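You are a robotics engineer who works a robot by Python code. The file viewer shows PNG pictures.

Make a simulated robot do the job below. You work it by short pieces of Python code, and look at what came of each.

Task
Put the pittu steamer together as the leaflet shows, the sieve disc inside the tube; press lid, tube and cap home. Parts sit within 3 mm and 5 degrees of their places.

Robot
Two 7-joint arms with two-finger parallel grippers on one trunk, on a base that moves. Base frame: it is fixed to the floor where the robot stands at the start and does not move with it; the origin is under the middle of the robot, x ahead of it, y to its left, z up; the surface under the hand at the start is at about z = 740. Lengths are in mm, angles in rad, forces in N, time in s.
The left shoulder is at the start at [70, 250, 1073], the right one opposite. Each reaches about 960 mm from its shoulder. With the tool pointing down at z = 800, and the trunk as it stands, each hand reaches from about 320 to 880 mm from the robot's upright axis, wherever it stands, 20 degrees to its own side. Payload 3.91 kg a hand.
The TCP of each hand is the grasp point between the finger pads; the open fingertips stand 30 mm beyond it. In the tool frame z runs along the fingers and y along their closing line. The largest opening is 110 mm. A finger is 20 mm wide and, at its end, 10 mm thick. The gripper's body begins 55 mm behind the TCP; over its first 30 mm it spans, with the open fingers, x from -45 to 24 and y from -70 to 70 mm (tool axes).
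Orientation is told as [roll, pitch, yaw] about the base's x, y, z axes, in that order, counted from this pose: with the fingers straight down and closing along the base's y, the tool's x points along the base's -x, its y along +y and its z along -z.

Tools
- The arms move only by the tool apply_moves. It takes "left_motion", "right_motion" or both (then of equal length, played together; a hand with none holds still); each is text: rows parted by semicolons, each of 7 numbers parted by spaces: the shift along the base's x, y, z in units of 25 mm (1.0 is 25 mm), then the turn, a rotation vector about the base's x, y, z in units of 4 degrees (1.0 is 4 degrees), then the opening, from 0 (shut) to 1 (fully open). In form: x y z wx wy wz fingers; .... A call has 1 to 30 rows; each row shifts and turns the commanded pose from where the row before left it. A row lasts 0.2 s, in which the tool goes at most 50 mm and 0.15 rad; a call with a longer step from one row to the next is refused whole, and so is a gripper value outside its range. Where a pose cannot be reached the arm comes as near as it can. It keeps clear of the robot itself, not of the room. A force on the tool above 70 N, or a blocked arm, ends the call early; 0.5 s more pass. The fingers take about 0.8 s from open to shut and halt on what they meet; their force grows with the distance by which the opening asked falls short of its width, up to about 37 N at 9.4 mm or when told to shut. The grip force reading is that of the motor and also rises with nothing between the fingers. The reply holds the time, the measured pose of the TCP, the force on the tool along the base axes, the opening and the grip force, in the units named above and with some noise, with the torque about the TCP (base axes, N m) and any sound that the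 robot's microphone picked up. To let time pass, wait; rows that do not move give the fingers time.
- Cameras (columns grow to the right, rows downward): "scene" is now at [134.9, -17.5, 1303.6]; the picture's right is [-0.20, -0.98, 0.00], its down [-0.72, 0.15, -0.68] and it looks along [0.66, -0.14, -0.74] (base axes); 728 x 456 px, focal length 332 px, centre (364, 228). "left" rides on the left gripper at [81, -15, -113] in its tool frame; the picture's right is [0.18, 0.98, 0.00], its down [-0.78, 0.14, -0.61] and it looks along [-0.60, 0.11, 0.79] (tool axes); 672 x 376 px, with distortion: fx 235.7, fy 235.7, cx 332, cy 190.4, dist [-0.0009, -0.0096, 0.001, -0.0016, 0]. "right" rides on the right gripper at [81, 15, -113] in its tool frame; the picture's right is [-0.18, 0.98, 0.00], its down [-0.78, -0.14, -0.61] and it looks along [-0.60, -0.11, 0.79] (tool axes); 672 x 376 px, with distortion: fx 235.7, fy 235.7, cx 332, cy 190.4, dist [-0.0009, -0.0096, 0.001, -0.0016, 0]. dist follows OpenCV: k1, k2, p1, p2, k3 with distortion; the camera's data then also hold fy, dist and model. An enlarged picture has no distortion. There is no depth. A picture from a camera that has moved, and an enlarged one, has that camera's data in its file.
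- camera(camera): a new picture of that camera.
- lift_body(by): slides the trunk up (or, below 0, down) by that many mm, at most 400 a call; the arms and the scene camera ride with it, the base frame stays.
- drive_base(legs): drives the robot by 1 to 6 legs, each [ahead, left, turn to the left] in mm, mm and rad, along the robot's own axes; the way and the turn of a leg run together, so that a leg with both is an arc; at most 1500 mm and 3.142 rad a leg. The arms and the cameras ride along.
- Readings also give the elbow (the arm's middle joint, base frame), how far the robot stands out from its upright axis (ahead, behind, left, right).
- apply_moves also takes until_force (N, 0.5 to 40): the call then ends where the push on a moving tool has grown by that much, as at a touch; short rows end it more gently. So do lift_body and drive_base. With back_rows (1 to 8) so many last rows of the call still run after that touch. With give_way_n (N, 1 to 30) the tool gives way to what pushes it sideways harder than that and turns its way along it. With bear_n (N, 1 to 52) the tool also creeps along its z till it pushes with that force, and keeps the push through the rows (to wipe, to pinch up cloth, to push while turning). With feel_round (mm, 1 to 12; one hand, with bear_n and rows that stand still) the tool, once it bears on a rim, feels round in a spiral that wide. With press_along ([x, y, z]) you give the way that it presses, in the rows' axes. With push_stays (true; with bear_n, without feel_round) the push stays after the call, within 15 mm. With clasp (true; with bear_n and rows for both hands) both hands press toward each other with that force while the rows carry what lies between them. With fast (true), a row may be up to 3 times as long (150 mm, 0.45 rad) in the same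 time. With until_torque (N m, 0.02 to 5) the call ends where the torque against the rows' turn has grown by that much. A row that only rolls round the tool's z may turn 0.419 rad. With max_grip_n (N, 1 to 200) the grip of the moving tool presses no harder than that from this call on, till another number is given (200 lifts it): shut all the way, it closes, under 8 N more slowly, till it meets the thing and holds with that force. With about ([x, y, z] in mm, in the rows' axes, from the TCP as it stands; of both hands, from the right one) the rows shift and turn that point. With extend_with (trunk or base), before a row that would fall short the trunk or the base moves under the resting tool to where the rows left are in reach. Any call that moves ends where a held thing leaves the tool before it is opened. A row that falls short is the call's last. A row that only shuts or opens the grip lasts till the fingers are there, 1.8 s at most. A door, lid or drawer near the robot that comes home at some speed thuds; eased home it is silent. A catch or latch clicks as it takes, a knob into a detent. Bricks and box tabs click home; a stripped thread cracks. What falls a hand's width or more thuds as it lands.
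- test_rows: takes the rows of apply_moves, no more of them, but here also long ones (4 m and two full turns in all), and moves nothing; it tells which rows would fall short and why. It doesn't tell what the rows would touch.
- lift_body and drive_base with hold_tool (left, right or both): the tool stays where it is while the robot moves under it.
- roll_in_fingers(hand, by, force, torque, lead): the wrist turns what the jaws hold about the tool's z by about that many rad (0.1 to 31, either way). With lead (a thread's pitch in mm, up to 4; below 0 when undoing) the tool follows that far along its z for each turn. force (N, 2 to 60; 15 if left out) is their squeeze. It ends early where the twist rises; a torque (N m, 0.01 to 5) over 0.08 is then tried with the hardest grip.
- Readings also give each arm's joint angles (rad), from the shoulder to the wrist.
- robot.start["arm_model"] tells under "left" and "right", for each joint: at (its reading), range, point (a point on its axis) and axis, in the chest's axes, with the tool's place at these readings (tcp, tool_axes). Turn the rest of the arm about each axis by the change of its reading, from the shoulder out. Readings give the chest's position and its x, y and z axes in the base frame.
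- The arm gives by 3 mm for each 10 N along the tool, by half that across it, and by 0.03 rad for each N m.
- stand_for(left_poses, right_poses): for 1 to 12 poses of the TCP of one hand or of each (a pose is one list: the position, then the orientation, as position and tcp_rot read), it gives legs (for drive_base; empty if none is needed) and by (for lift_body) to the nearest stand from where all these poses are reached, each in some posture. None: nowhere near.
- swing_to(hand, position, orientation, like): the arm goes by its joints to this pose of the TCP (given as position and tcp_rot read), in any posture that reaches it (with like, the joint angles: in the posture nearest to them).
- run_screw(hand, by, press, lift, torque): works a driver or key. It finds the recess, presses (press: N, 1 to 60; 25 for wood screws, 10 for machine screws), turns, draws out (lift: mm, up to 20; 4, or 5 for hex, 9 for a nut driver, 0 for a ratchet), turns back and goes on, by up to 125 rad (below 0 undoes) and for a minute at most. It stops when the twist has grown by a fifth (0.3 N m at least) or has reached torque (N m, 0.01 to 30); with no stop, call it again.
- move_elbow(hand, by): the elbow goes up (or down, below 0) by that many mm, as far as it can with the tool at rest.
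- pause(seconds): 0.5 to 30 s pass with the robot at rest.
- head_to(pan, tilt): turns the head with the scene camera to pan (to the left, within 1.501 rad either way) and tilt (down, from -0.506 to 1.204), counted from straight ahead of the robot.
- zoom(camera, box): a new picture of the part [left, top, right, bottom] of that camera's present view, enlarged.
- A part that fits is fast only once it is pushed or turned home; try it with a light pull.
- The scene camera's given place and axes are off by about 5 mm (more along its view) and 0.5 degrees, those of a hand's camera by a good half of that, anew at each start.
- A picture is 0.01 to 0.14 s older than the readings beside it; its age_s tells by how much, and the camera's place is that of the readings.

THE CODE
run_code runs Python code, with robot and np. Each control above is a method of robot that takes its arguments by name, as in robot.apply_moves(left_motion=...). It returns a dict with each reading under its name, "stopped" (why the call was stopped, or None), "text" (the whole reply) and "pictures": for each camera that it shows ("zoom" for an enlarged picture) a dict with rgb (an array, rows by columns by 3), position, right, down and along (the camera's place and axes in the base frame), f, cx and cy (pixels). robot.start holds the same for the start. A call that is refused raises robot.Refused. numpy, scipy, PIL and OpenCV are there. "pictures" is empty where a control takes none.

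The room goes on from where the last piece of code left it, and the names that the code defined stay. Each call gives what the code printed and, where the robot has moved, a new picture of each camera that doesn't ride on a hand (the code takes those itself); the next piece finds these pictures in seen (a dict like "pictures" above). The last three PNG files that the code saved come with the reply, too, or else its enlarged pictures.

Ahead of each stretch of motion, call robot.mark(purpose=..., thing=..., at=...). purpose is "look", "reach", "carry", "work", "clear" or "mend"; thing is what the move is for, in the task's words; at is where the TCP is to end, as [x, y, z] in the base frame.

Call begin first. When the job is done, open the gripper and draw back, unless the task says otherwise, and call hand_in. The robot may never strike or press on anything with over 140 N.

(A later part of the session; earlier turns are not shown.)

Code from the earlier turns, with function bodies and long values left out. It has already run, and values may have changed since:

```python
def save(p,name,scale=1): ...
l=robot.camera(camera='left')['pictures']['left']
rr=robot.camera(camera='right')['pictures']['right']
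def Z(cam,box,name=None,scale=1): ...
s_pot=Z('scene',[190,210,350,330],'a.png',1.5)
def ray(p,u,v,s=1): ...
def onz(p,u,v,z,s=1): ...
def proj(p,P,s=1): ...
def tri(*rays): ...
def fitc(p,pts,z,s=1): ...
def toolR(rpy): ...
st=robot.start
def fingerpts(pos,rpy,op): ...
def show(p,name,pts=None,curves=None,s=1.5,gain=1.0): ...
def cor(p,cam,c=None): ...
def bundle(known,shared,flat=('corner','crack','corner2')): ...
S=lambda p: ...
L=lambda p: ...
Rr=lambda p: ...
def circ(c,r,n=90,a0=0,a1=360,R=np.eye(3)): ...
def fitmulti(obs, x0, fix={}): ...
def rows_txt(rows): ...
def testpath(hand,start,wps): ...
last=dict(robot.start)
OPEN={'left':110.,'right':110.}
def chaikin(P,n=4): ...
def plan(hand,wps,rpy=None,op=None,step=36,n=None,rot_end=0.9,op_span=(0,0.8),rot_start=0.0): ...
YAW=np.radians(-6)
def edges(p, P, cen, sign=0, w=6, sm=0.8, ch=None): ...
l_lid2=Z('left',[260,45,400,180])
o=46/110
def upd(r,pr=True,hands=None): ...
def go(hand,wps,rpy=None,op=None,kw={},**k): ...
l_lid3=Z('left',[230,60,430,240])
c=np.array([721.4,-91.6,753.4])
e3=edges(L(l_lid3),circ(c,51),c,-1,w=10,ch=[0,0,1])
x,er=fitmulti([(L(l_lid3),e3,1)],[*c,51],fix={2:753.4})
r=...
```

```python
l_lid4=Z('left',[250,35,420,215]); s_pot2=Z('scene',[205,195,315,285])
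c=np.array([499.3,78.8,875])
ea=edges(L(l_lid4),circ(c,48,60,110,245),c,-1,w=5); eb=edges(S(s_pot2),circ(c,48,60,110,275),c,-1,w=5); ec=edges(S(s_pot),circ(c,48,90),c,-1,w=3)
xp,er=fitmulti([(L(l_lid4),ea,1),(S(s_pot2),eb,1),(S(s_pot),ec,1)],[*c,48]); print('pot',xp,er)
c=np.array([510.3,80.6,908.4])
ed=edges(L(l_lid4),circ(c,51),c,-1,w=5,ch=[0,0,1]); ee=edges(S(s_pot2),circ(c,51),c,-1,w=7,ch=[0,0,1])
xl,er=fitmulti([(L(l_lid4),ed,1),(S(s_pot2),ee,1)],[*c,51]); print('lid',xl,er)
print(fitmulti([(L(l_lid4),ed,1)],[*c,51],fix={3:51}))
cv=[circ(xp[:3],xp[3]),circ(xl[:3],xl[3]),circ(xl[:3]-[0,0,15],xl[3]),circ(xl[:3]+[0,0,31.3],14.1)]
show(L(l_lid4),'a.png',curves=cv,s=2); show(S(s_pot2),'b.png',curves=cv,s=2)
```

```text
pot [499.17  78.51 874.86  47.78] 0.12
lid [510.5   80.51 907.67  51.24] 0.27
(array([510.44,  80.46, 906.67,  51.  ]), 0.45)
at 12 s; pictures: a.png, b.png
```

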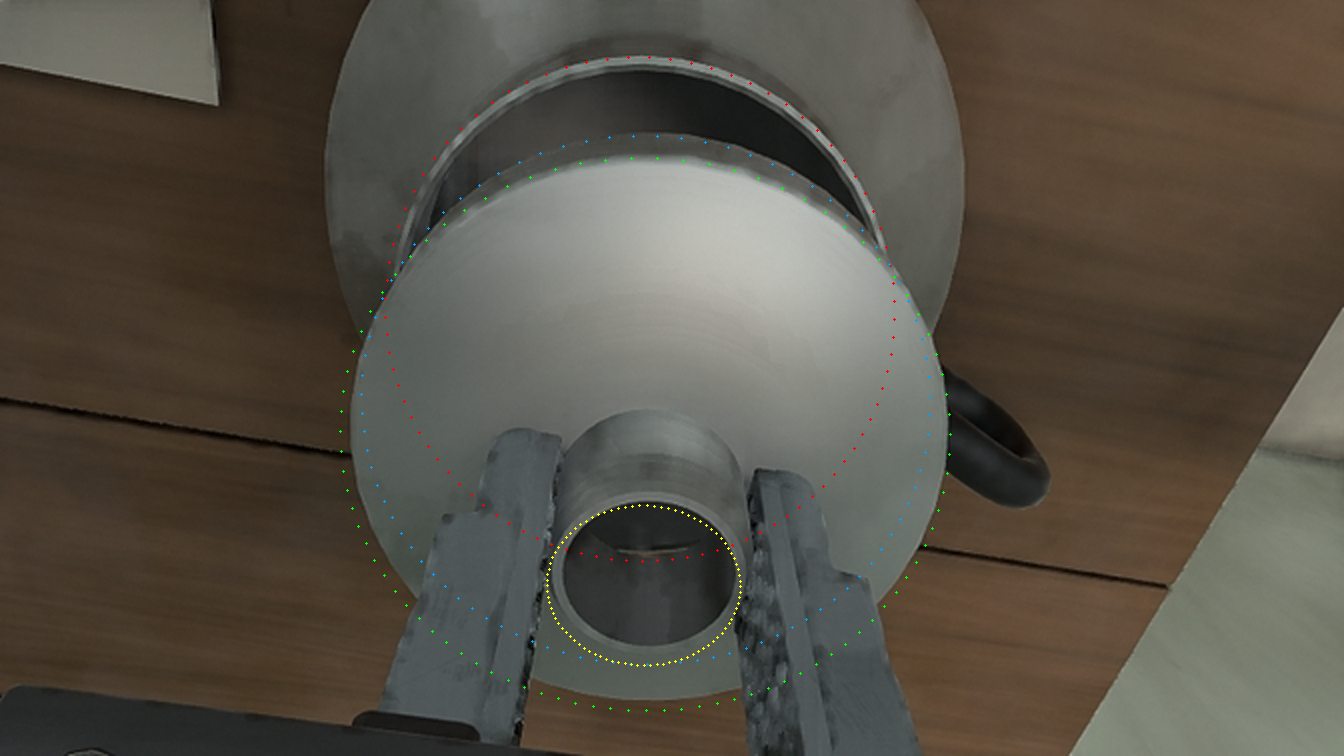

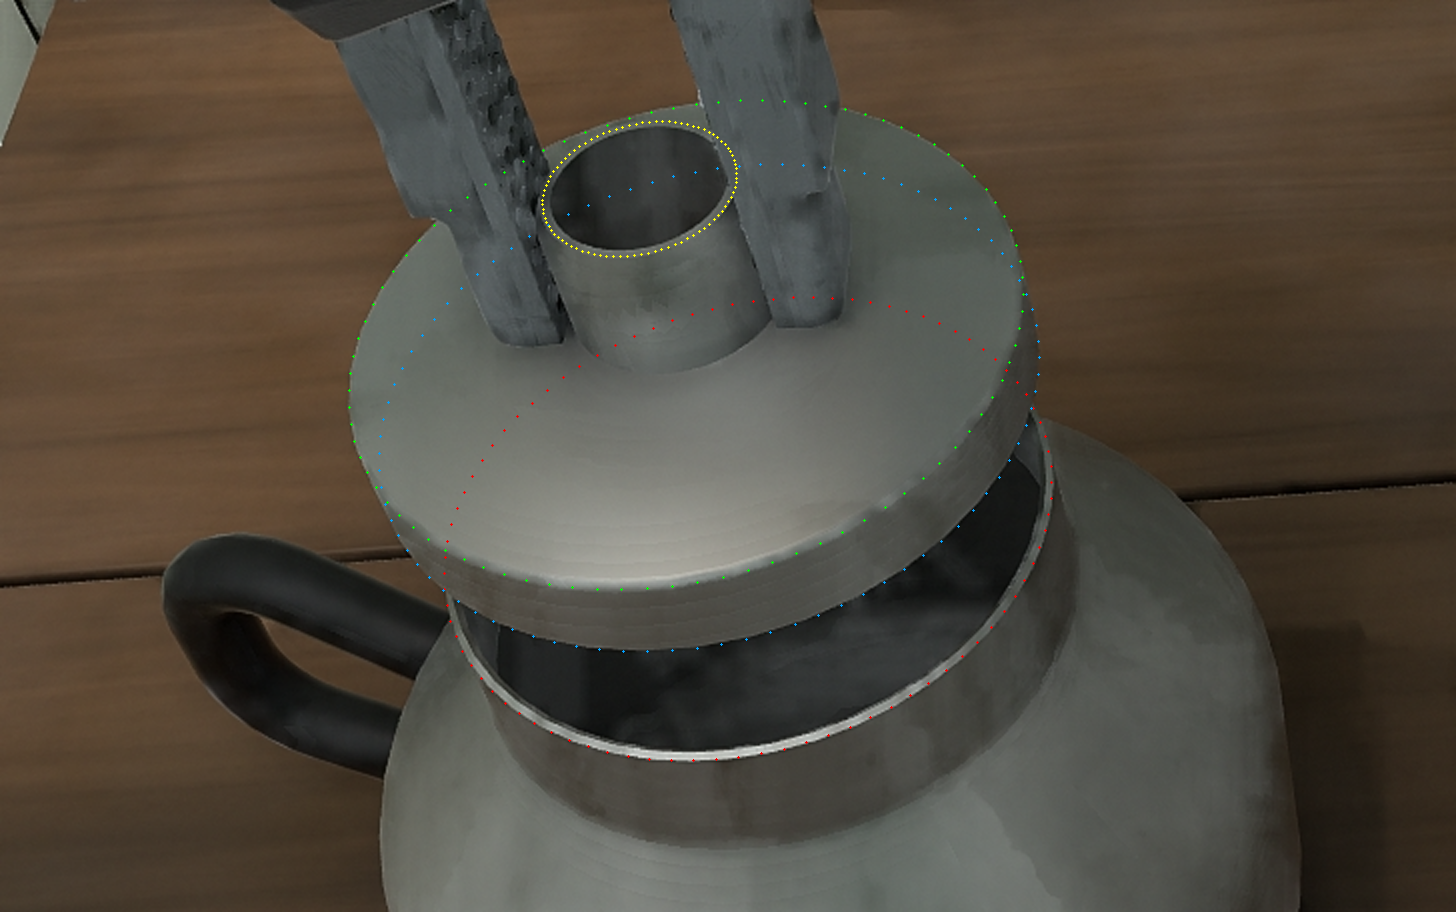

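```python
c=np.array([509.8,80.8,906])
ed=edges(L(l_lid4),np.vstack([circ(c,51,60,70,150)]),c,-1,w=6,ch=[0,0,1]); ed=np.vstack([ed,edges(L(l_lid4),circ(c,51,60,215,305),c,-1,w=6,ch=[0,0,1]),edges(L(l_lid4),circ(c,51,20,-15,15),c,-1,w=6,ch=[0,0,1])])
xl,er=fitmulti([(L(l_lid4),ed,1)],[*c,51],fix={3:51}); print('lid L',xl,er)
xs,er=fitmulti([(S(s_pot2),ee,1)],[*c,51],fix={2:xl[2]}); print('lid S',xs,er)
def shifted(p,d):
    q=dict(p); q['position']=p['position']+np.array(d); return q
dS=np.r_[xl[:2]-xs[:2],0]
xp,er=fitmulti([(L(l_lid4),ea,1),(shifted(S(s_pot2),dS),eb,1),(shifted(S(s_pot),dS),ec,1)],[499,78,875,48]); print('pot',xp,er)
print('delta',xp[:3]-xl[:3],'lid-TCP',xl[:3]-last['left_position'])
```

```text
lid L [510.37  81.11 904.67  51.  ] 0.1
lid S [513.54  81.36 904.67  51.75] 0.17
pot [500.06  79.17 870.24  48.3 ] 0.07
delta [-10.31  -1.94 -34.43] lid-TCP [  0.17   0.51 -41.23]
at 12 s; pictures: none, as the robot has not moved
```

```python
CAMT={'left':np.array([81,-15,-113.]),'right':np.array([81,15,-113.])}
def axesM(p): return np.array([p['right'],p['down'],p['along']]).T
CAMR={'left':toolR(st['left_tcp_rot']).T@axesM(l),'right':toolR(st['right_tcp_rot']).T@axesM(rr)}
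def tool_from(p,h):
    R=axesM(p)@CAMR[h].T; return p['position']-R@CAMT[h],R
for p in (l,l_lid2,l_lid3,l_lid4): print(tool_from(p,'left')[0],p['position'])
print(s_pot2['position'],s_pot['position'],s_pot2['along'],s_pot['along'])
F=fingerpts(last['left_position'],last['left_tcp_rot'],31)
cv=[circ(xp[:3],xp[3]),circ(xl[:3],xl[3]),circ(xl[:3]-[0,0,15],xl[3]),circ(xl[:3]+[0,0,31.3],14.1)]
show(L(l_lid4),'a.png',pts=F,curves=cv,s=2); show(S(s_pot2),'b.png',pts=F,curves=cv,s=2)
```

```text
[ 648.5   146.82 1041.72] [ 567.5  131.7 1154.7]
[718.73 -95.64 844.28] [ 636.5 -102.1  957.2]
[722.55 -91.77 793.67] [640.3 -97.8 906.6]
[511.45  82.85 945.03] [ 429.3   76.3 1058. ]
[ 134.7  -17.7 1302. ] [ 134.9  -17.5 1303.6] [ 0.66 -0.14 -0.74] [ 0.66 -0.14 -0.74]
at 12 s; pictures: a.png, b.png
```

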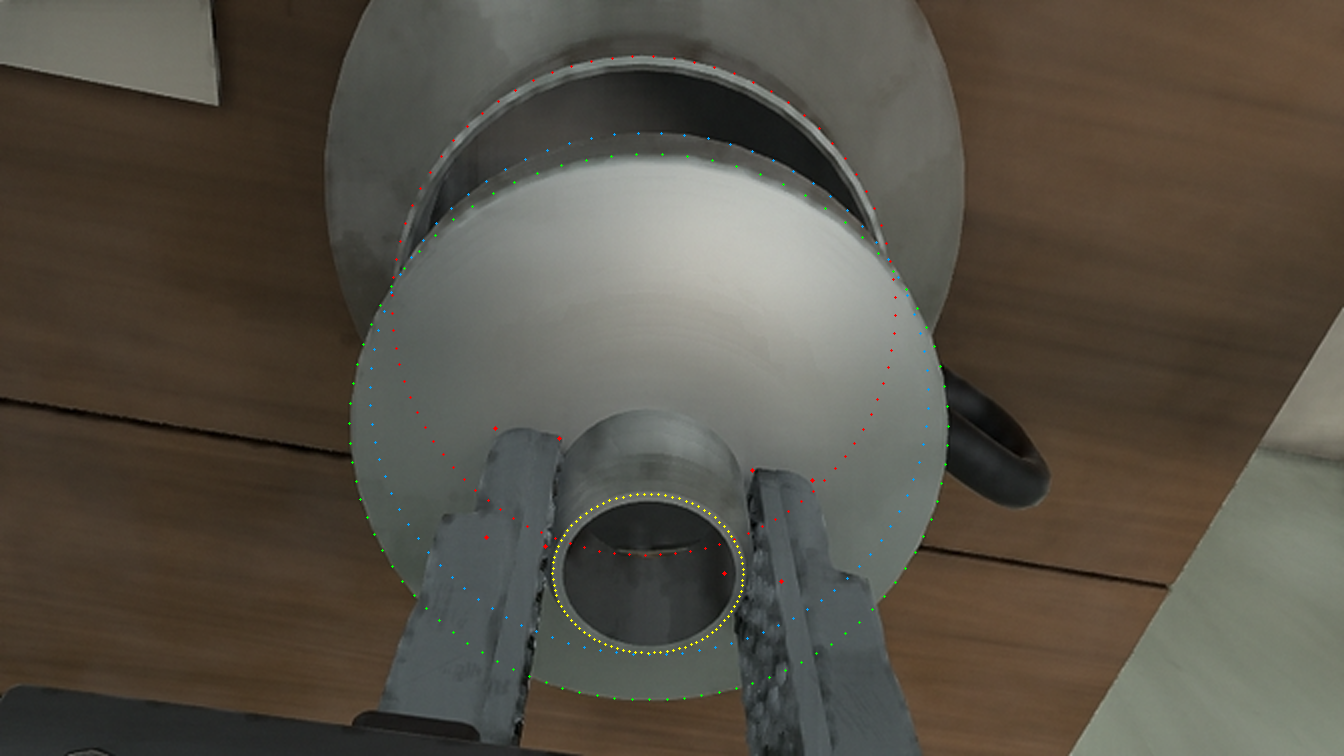

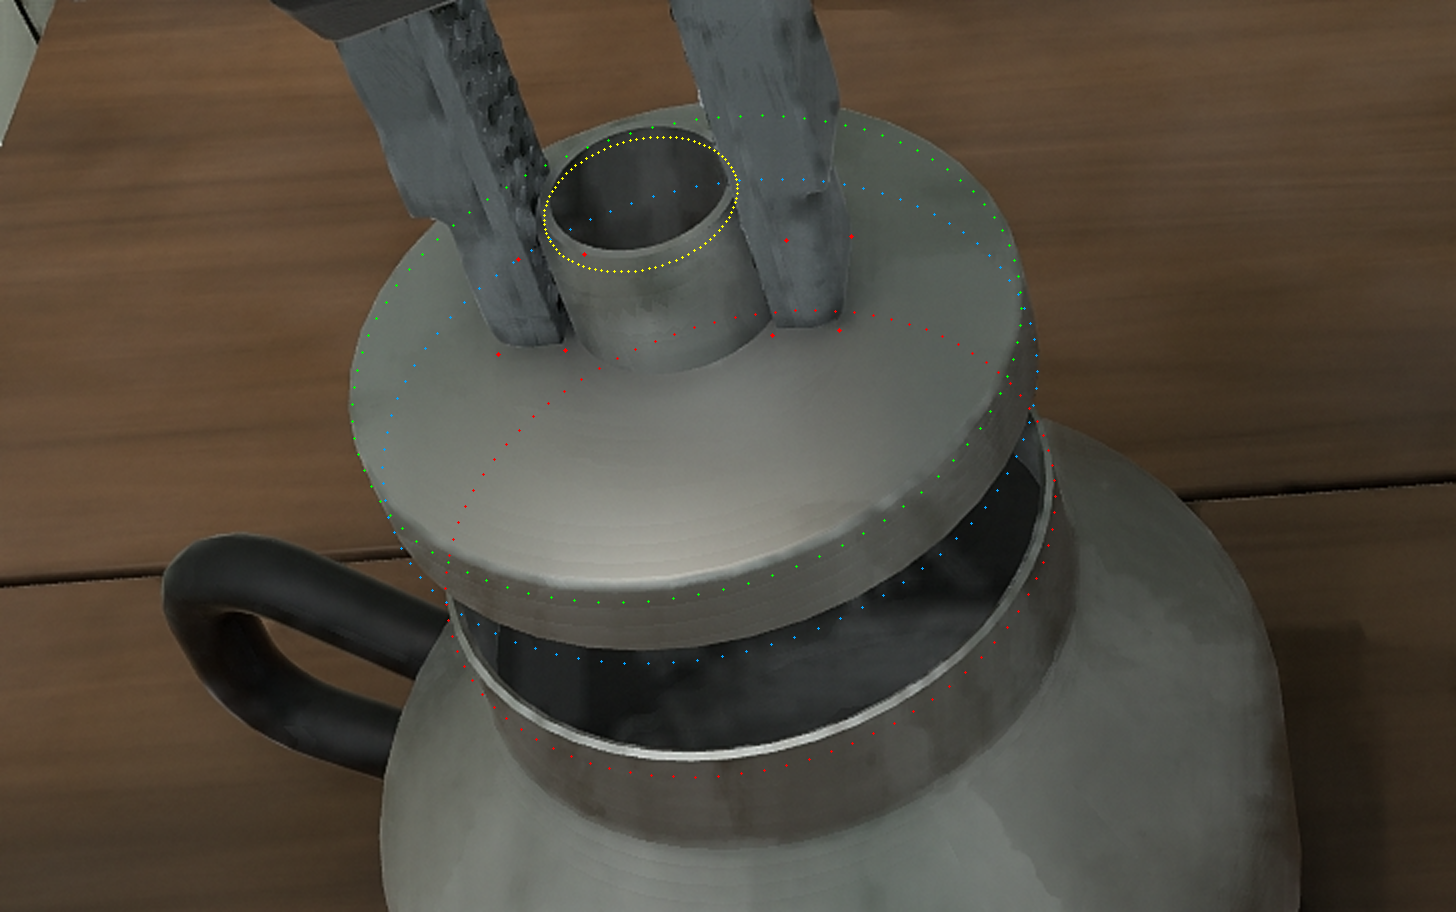

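```python
def rel(hand,d,n=3,rv=(0,0,0),op=None,kw={},lead=False,still=0):
    if op is not None: OPEN[hand]=op
    d=np.array(d,float); rv=np.array(rv,float); rows=[]
    wl=np.linspace(2,0,n+1)[:-1] if lead else np.ones(n); 
    if lead: wl=wl**2
    wl=wl/wl.sum()
    for i in range(n): rows.append([*(d[:2]*wl[i]/25),d[2]/n/25,*(rv*wl[i]/4),OPEN[hand]/110])
    rows+=[[0,0,0,0,0,0,OPEN[hand]/110]]*still
    return upd(robot.apply_moves(**{hand+'_motion':rows_txt(rows)},**kw),hands=[hand])
r=rel('left',(-10.3,-1.9,-14.5),n=4,lead=True)
l_lid5=Z('left',[250,35,420,215]); s_pot3=Z('scene',[205,195,315,285])
T4,R4=tool_from(l_lid4,'left'); T5,R5=tool_from(l_lid5,'left'); lid_t=R4.T@(xl[:3]-T4); xl5=T5+R5@lid_t
print('lid now',xl5,'delta',xp[:3]-xl5, 'tool z',R5[:,2]*57.3)
cv=[circ(xp[:3],xp[3]),circ(xl5,51),circ(xl5-[0,0,15],51),circ(xp[:3]-[0,0,24],xp[3])]
show(L(l_lid5),'a.png',curves=cv,s=1.5); show(shifted(S(s_pot3),dS),'b.png',curves=cv,s=1.5)
```

```text
time_s: 13.2
left_position: [498.4, 80.1, 932.1]
left_tcp_rot: [0.002, 0.001, -0.104]
left_wrist_force: [0.0, -0.1, -0.7]
left_wrist_torque: [-0.04, 0.02, -0.01]
left_opening: 30.5
left_gripper_force: 37.1
left_joint angles: [1.532, 0.541, -1.391, 1.969, 1.599, -1.73, 1.323]
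left_elbow: [421.9, 437.2, 1062.0]
chest position: [4.2, -1.9, 1074.8]
stopped: None
lid now [496.59  79.36 891.03] delta [  3.47  -0.19 -20.79] tool z [ -0.09   0.1  -57.3 ]
at 13 s; pictures: scene, a.png, b.png
```

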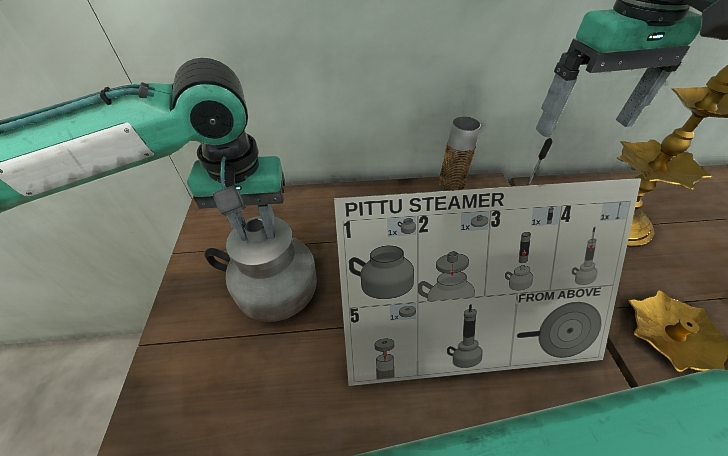

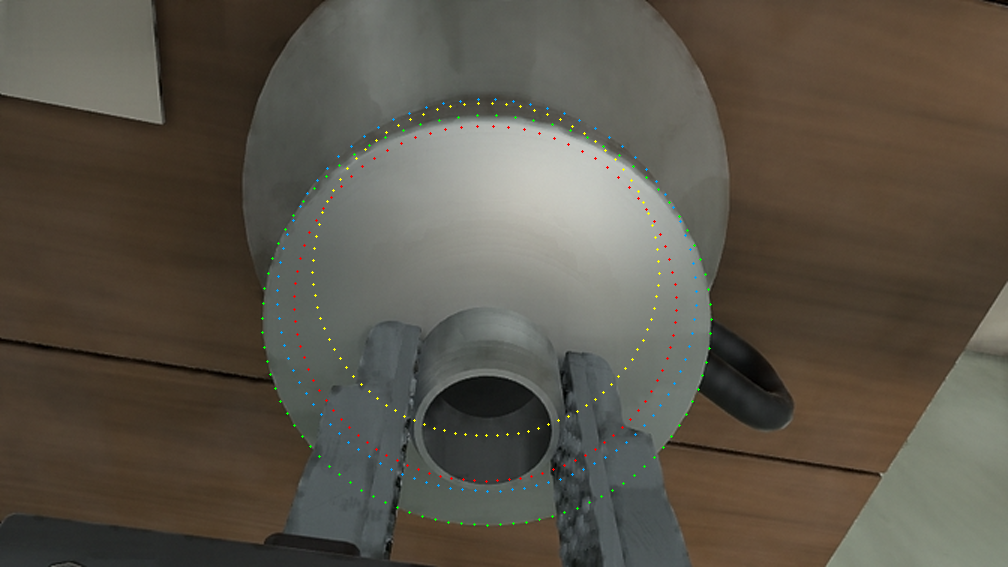

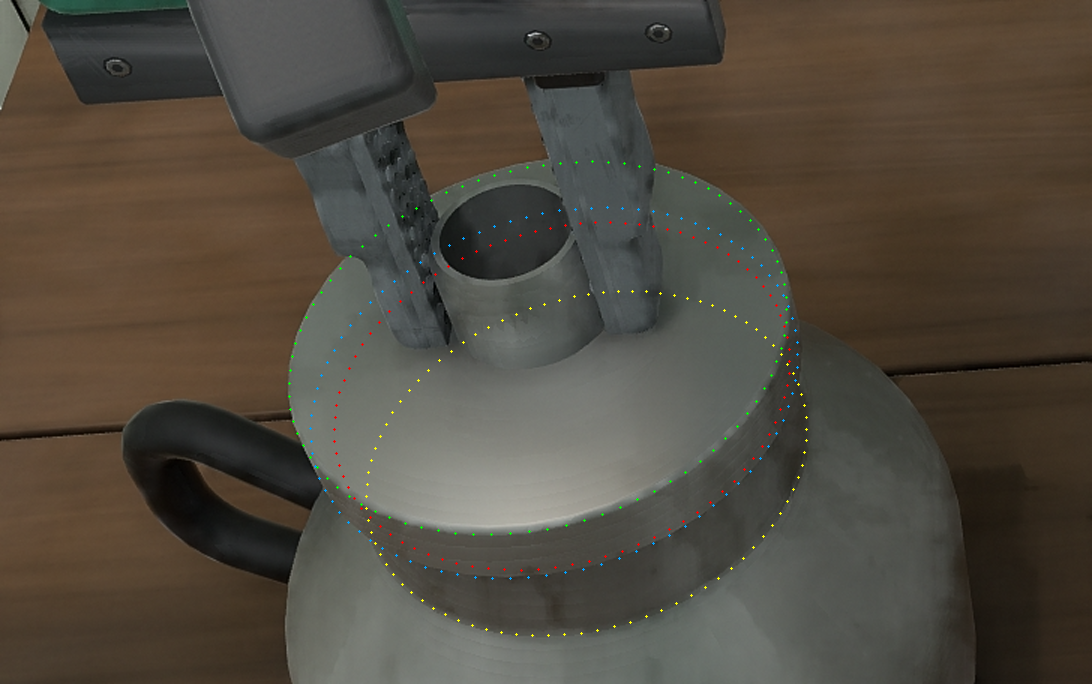

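```python
def toolnow(h):
    p=robot.camera(camera=h)['pictures'][h]; return tool_from(p,h)
for i in range(3):
    T,R=toolnow('left'); print(T,T+R@lid_t,R[:,2]*57.3)
```

```text
[497.75  81.03 931.4 ] [496.59  79.36 891.03] [ -0.09   0.1  -57.3 ]
[497.75  81.03 931.4 ] [496.59  79.36 891.03] [ -0.09   0.1  -57.3 ]
[497.75  81.03 931.4 ] [496.59  79.36 891.03] [ -0.09   0.1  -57.3 ]
at 13 s; pictures: none, as the robot has not moved
```

```python
r=rel('left',(3.0,-0.2,-3),n=2,lead=True,still=1)
T,R=toolnow('left'); print(T,T+R@lid_t,'delta',xp[:3]-(T+R@lid_t),R[:,2]*57.3)
```

```text
time_s: 14.1
left_position: [501.8, 79.8, 929.9]
left_tcp_rot: [0.0, -0.001, -0.104]
left_wrist_force: [0.0, 0.3, 0.2]
left_wrist_torque: [0.01, 0.0, -0.02]
left_opening: 30.5
left_gripper_force: 37.7
left_joint angles: [1.529, 0.539, -1.395, 1.96, 1.593, -1.728, 1.314]
left_elbow: [421.3, 437.4, 1059.6]
chest position: [4.2, -2.0, 1074.8]
stopped: None
[502.45  80.23 930.23] [501.36  78.46 889.87] delta [ -1.31   0.71 -19.63] [  0.01  -0.03 -57.3 ]
at 14 s; pictures: scene
```

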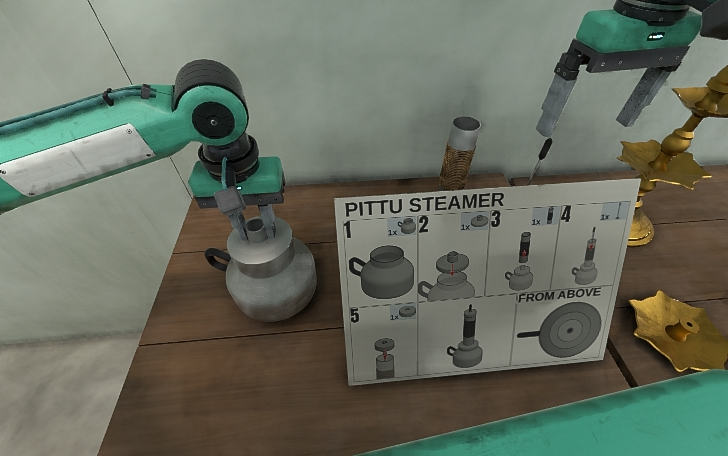

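```python
robot.mark(purpose='carry',thing='lid',at=[500.2,79.7,912])
rows=[[-1.0/25,0.6/25,-2/25,0,0,0,0]]+[[0,0,-2.5/25,0,0,0,0]]*8
r=upd(robot.apply_moves(left_motion=rows_txt(rows),until_force=5),hands=['left'])
T,R=toolnow('left'); xl5=T+R@lid_t; print(T,xl5,'delta',xp[:3]-xl5,R[:,2]*57.3)
s_pot3=Z('scene',[205,195,315,285])
cv=[circ(xp[:3],xp[3]),circ(xl5,51),circ(xl5-[0,0,15],51),circ(xp[:3]-[0,0,24],xp[3])]
show(shifted(S(s_pot3),dS),'b.png',curves=cv,s=1.5)
```

```text
time_s: 16.2
left_position: [500.3, 81.0, 915.9]
left_tcp_rot: [-0.002, -0.001, -0.102]
left_wrist_force: [-1.2, -1.0, -0.2]
left_wrist_torque: [-0.04, 0.01, 0.0]
left_opening: 30.5
left_gripper_force: 37.2
left_joint angles: [1.508, 0.545, -1.403, 1.967, 1.571, -1.712, 1.314]
left_elbow: [418.9, 441.9, 1050.7]
chest position: [4.1, -2.1, 1074.8]
stopped in row 8 (left hand): the force on the tool changed by as much as was asked; the commanded pose now lies on the row's line, as far along as the tool got
stopped: stopped in row 8 (left hand): the force on the tool changed by as much as was asked; the commanded pose now lies on the row's line, as far along as the tool got
[502.3   81.5  917.46] [501.18  79.73 877.1 ] delta [-1.12 -0.56 -6.86] [ -0.02  -0.04 -57.3 ]
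at 16 s; pictures: scene, b.png
```

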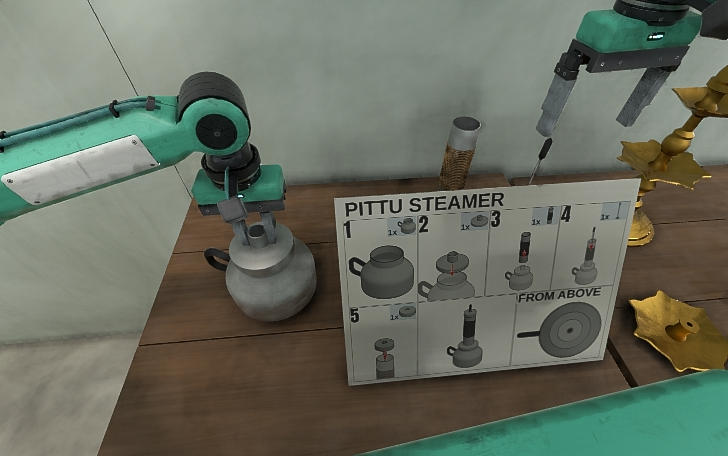

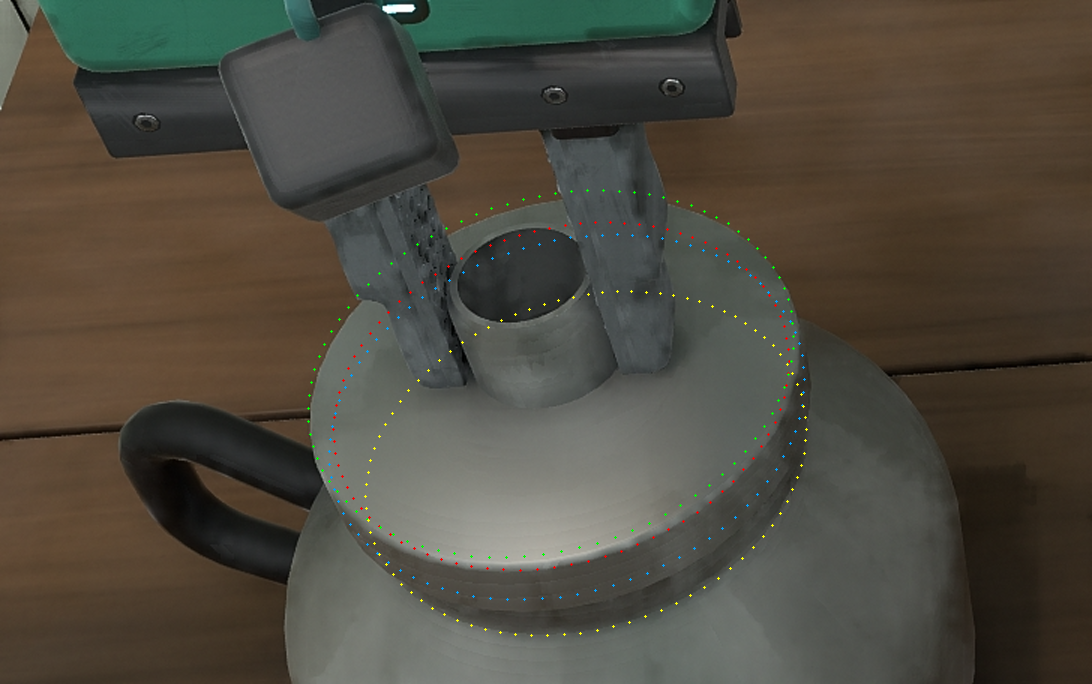

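```python
robot.mark(purpose='work',thing='lid',at=[500.3,80.3,911])
r=upd(robot.apply_moves(left_motion=rows_txt([[0,0,0,0,0,0,0]]*8),bear_n=40),hands=['left'])
s_pot4=Z('scene',[205,195,315,285]); save(s_pot4,'b.png',1.5)
T,R=toolnow('left'); xl5=T+R@lid_t; print(T,xl5,'delta',xp[:3]-xl5,R[:,2]*57.3)
```

```text
time_s: 18.0
left_position: [499.8, 78.8, 915.3]
left_tcp_rot: [0.0, -0.006, -0.105]
left_wrist_force: [-2.0, 1.8, 39.7]
left_mean force: [-1.32, 0.96, 30.69]
left_wrist_torque: [0.14, 0.08, -0.04]
left_opening: 30.5
left_gripper_force: 36.6
left_joint angles: [1.501, 0.543, -1.405, 1.963, 1.559, -1.71, 1.309]
left_elbow: [421.5, 439.5, 1048.8]
chest position: [0.9, -1.0, 1075.9]
heard: snap
stopped: None
[501.56  79.75 916.29] [500.79  77.97 875.92] delta [-0.73  1.2  -5.68] [  0.47  -0.06 -57.3 ]
at 18 s; pictures: scene, b.png
```

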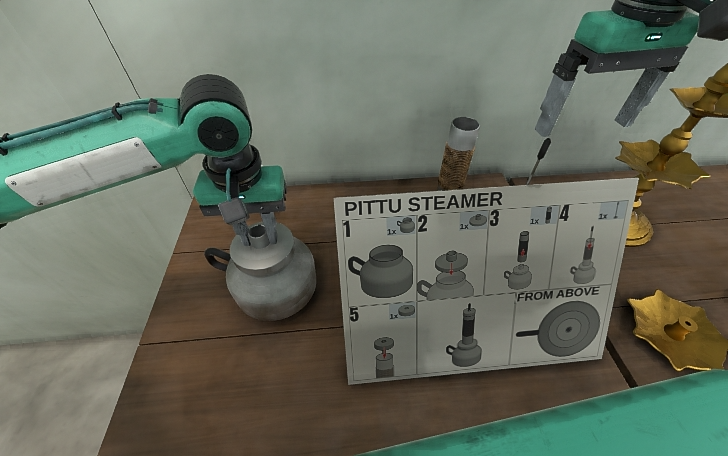

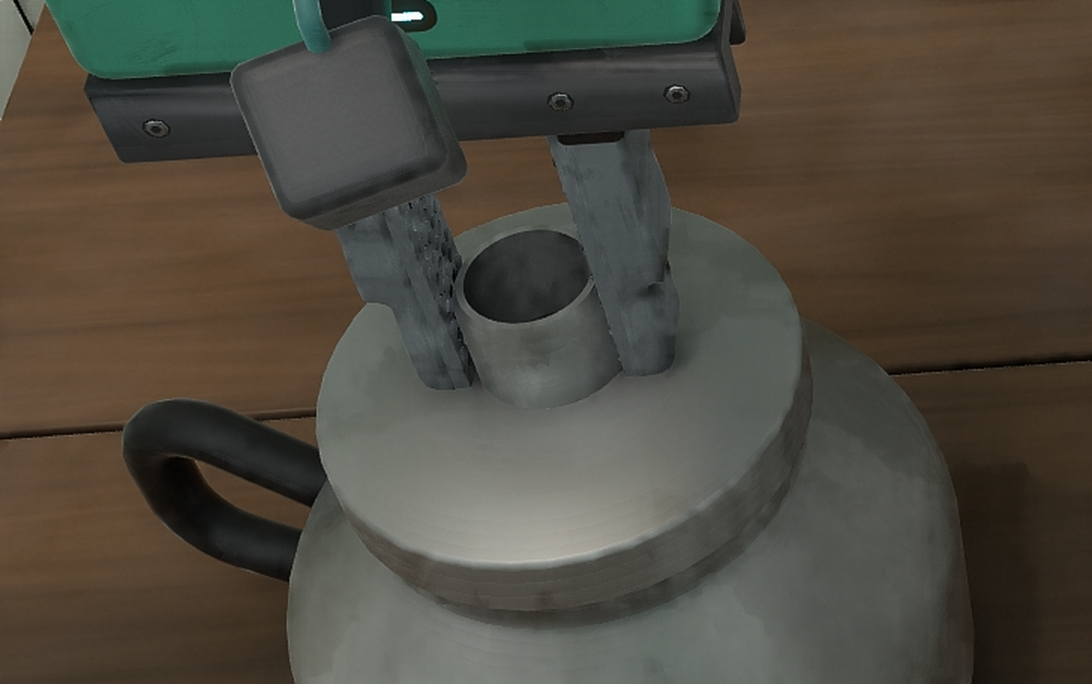

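```python
robot.mark(purpose='work',thing='lid',at=[500,80,918])
r=rel('left',(0,0,5),n=2,still=2)
if last['left_wrist_force'][2]>3:
    r=rel('left',(0,0,last['left_wrist_force'][2]*0.36+3),n=3,still=3)
save(Z('scene',[180,170,360,330]),'b.png',1.5)
```

```text
time_s: 18.9
left_position: [499.9, 78.7, 915.3]
left_tcp_rot: [-0.001, -0.005, -0.104]
left_wrist_force: [-4.8, 0.5, 27.5]
left_mean force: [-5.79, 1.65, 28.0]
left_wrist_torque: [0.13, 0.04, 0.03]
left_opening: 30.5
left_gripper_force: 36.7
left_joint angles: [1.499, 0.543, -1.403, 1.963, 1.559, -1.714, 1.309]
left_elbow: [422.6, 442.9, 1050.1]
chest position: [1.3, -1.0, 1075.8]
stopped: None
time_s: 20.2
left_position: [501.1, 80.8, 915.2]
left_tcp_rot: [-0.003, 0.001, -0.105]
left_wrist_force: [-0.6, -0.1, -2.7]
left_mean force: [-0.49, -0.69, -2.02]
left_wrist_torque: [-0.13, -0.01, -0.03]
left_opening: 30.5
left_gripper_force: 37.0
left_joint angles: [1.499, 0.545, -1.4, 1.967, 1.564, -1.714, 1.312]
left_elbow: [421.3, 440.2, 1051.8]
chest position: [3.7, -0.4, 1074.5]
stopped: None
at 20 s; pictures: scene, b.png
```

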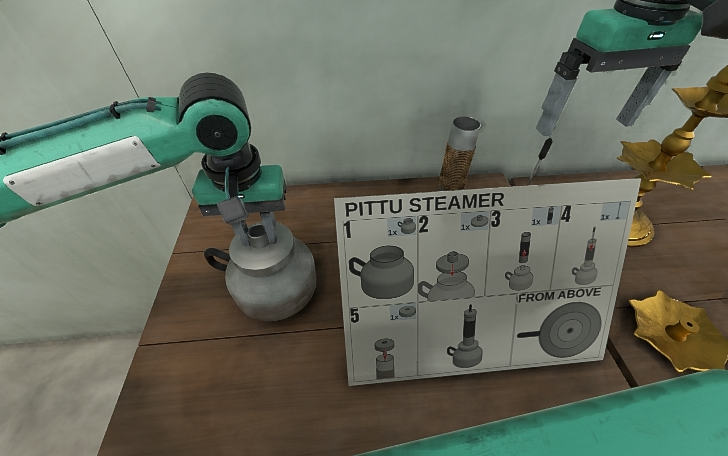

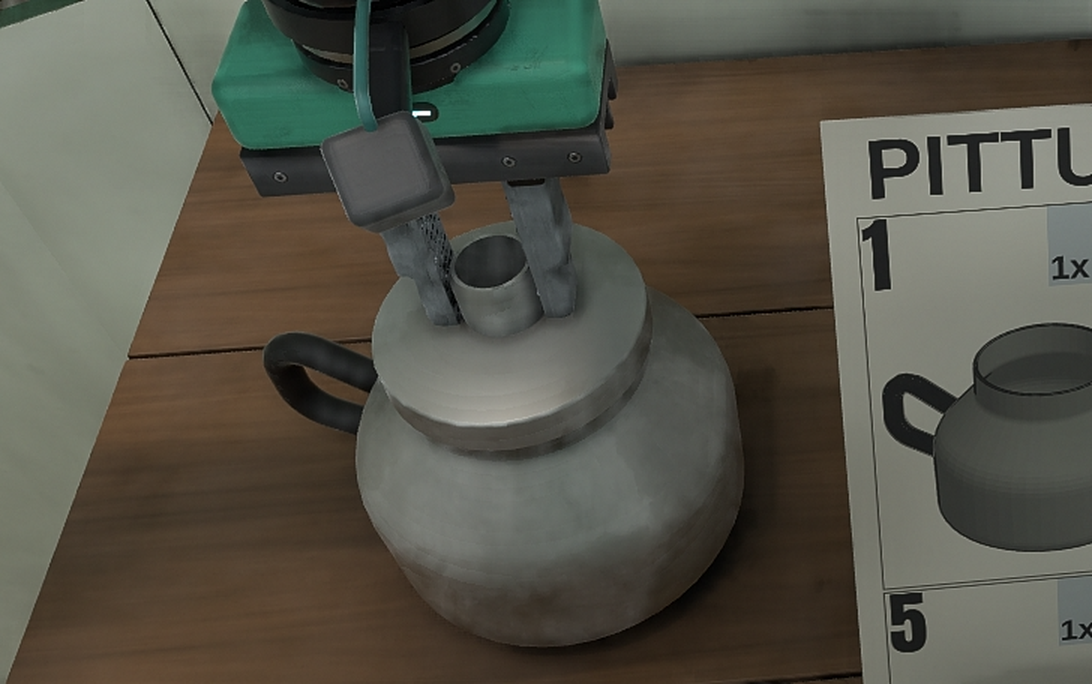

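```python
def fakecam(h,pos,rpy):
    R=toolR(rpy); M=R@CAMR[h]
    return dict(position=np.array(pos)+R@CAMT[h],right=M[:,0],down=M[:,1],along=M[:,2],f=235.7,cx=332,cy=190.4)
print(proj(fakecam('left',(490,340,1305),[0,0,np.radians(-25)]),[[500,80,z] for z in (880,1090,1140,1200)]))
robot.mark(purpose='clear',thing='lid',at=[490,340,960])
r=upd(robot.apply_moves(left_motion=rows_txt([[0,0,-0.04,0,0,0,0],[0,0,0,0,0,0,60/110]])),hands=['left']); OPEN['left']=60
rows=[[0,0,8/25,0,0,0,64/110],[0,0,16/25,0,0,0,68/110],[0,2/25,18/25,0,0,0,70/110]]
OPEN['left']=70; last['left_position']=np.array(last['left_position'])+[0,2,42]
rows+=plan('left',[(500,95,980),(490,340,960)],rpy=[0,0,np.radians(-25)])
r=upd(robot.apply_moves(left_motion=rows_txt(rows)),hands=['left'])
s_pot5=Z('scene',[205,195,315,285]); save(s_pot5,'b.png',1.5)
```

```text
[[219.51  97.46]
 [167.19 139.62]
 [146.66 156.16]
 [114.07 182.43]]
time_s: 21.1
left_position: [501.3, 81.0, 914.8]
left_tcp_rot: [-0.001, 0.001, -0.105]
left_wrist_force: [0.4, 0.7, 1.7]
left_wrist_torque: [0.01, -0.04, 0.0]
left_opening: 59.3
left_gripper_force: 0.7
left_joint angles: [1.499, 0.543, -1.4, 1.965, 1.564, -1.716, 1.311]
left_elbow: [421.3, 440.2, 1051.8]
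chest position: [3.5, -0.3, 1074.7]
stopped: None
time_s: 24.6
left_position: [490.1, 340.0, 959.2]
left_tcp_rot: [-0.001, -0.004, -0.436]
left_wrist_force: [0.3, -0.1, -0.2]
left_wrist_torque: [-0.03, 0.0, -0.03]
left_opening: 70.7
left_gripper_force: 0.1
left_joint angles: [1.569, 1.171, -1.349, 2.058, 1.67, -1.759, 0.463]
left_elbow: [246.8, 610.7, 1072.9]
chest position: [2.8, -0.0, 1073.0]
stopped: None
at 25 s; pictures: scene, b.png
```

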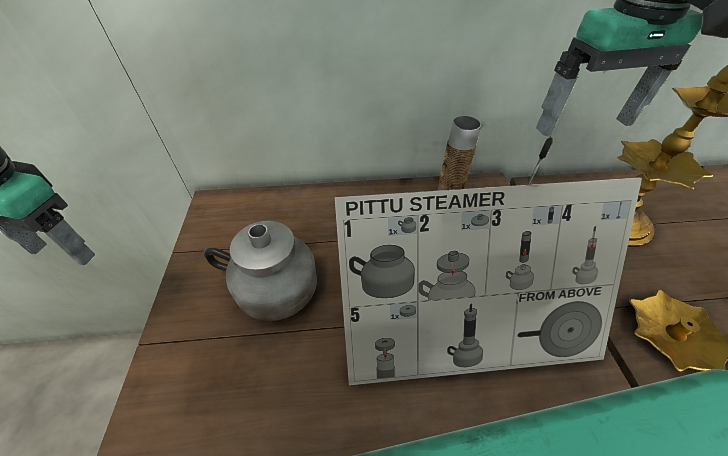

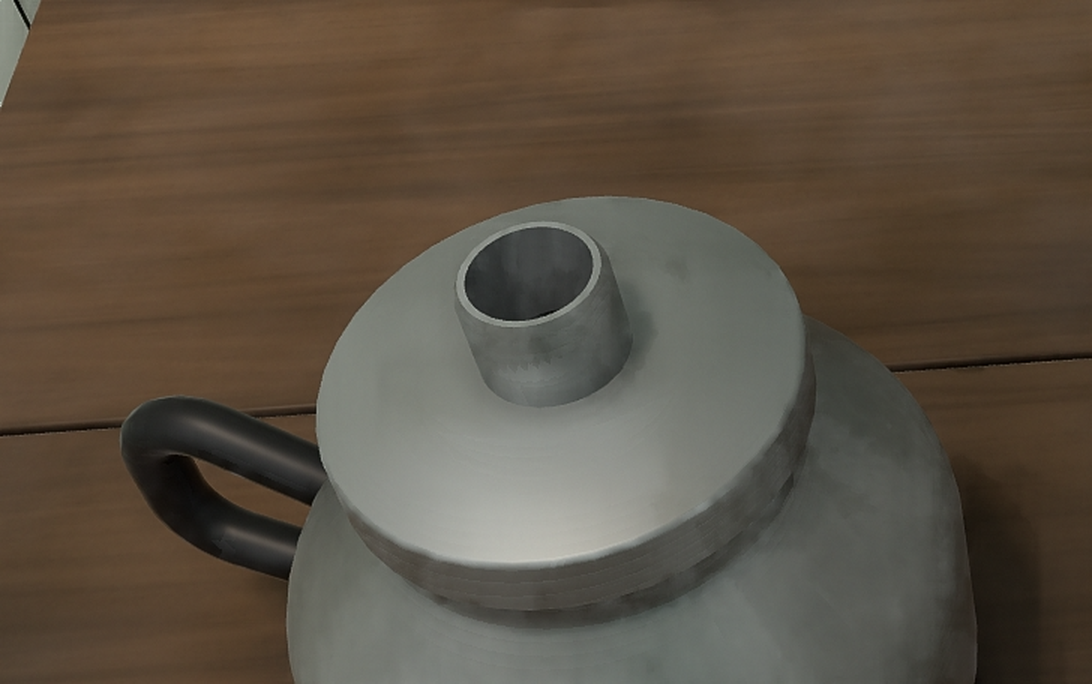

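```python
l3=robot.camera(camera='left')['pictures']['left']; save(l3,'a.png',1.5)
print(robot.stand_for(right_poses=[[672,-331,935,0,0,0],[500,80,1075,0,0,0.3],[560,-432,965,0,0,0],[500,80,1340,0,0,0.3],[577,-230,772,0,0,0]])['text'])
robot.mark(purpose='reach',thing='tube',at=[672,-331,940])
r=upd(robot.lift_body(by=350,hold_tool='right'))
l4=robot.camera(camera='left')['pictures']['left']; save(l4,'b.png',1.5)
```

```text
legs: [[75.0, 0.0, 0.0]]
by: 100.0
time_s: 30.4
left_position: [490.9, 340.5, 1308.2]
left_tcp_rot: [-0.001, -0.004, -0.436]
left_wrist_force: [-0.2, -0.1, -0.1]
left_wrist_torque: [0.03, -0.02, 0.02]
left_opening: 70.7
left_gripper_force: 0.0
left_joint angles: [1.576, 1.173, -1.358, 2.058, 1.672, -1.756, 0.461]
left_elbow: [242.8, 611.5, 1425.7]
right_position: [460.6, -380.0, 1087.5]
right_tcp_rot: [0.001, 0.001, 0.001]
right_wrist_force: [-0.3, 0.9, -0.6]
right_wrist_torque: [0.02, 0.0, -0.04]
right_opening: 110.3
right_gripper_force: 0.0
right_joint angles: [1.264, 1.272, -1.627, 2.056, -1.82, 1.307, -2.323]
right_elbow: [199.1, -626.3, 1374.5]
chest position: [4.1, -0.4, 1422.4]
stopped: None
at 30 s; pictures: scene, a.png, b.png
```

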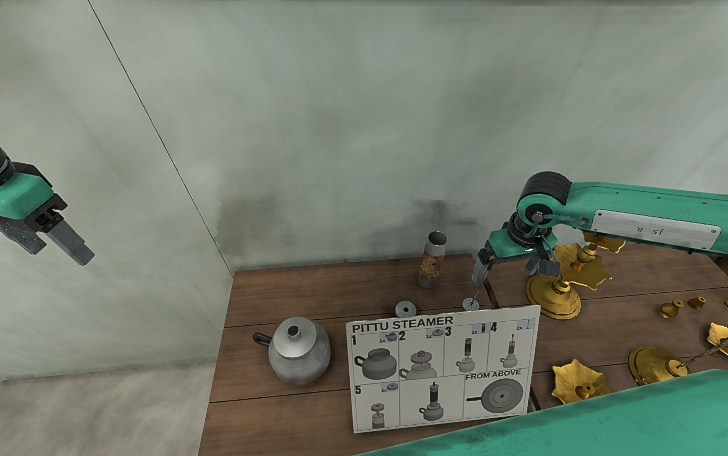

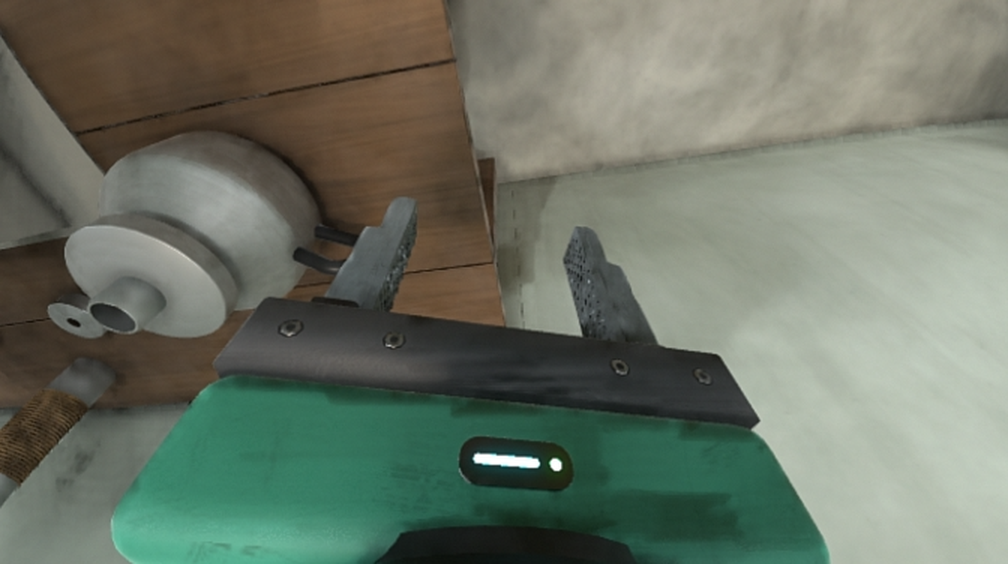

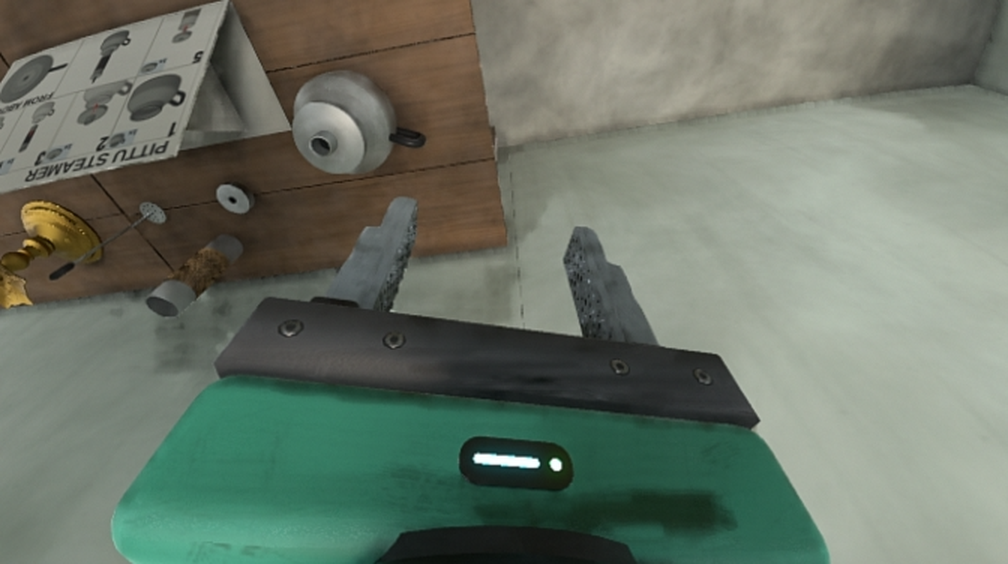

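```python
print(testpath('right',last['right_position'],[(672,-331,1040,-6),(672,-331,935),(672,-331,1130),(500,80,1130,26),(500,80,1075),(500,80,1150),(560,-432,1100,-26),(560,-432,965),(560,-432,1200),(500,80,1345,26),(500,80,1130),(500,80,1220),(577,-230,1100,-26),(577,-230,772)]))
s_t2=Z('scene',[380,220,520,325]); l_t2=Z('left',[20,110,190,220]); r_t2=Z('right',[280,90,460,215])
cv=[circ([671.5,-331,949],27),circ([671.5,-331,739],27),circ([576.5,-230.6,756],30),circ([559.8,-432.4,741],23),circ([559.5,-432,972],4)]
show(S(s_t2),'a.png',curves=cv,gain=1.3); show(L(l_t2),'b.png',curves=cv,gain=1.3); show(Rr(r_t2),'c.png',curves=cv,gain=1.3)
```

```text
every row is in reach
at 30 s; pictures: scene, a.png, b.png, c.png
```

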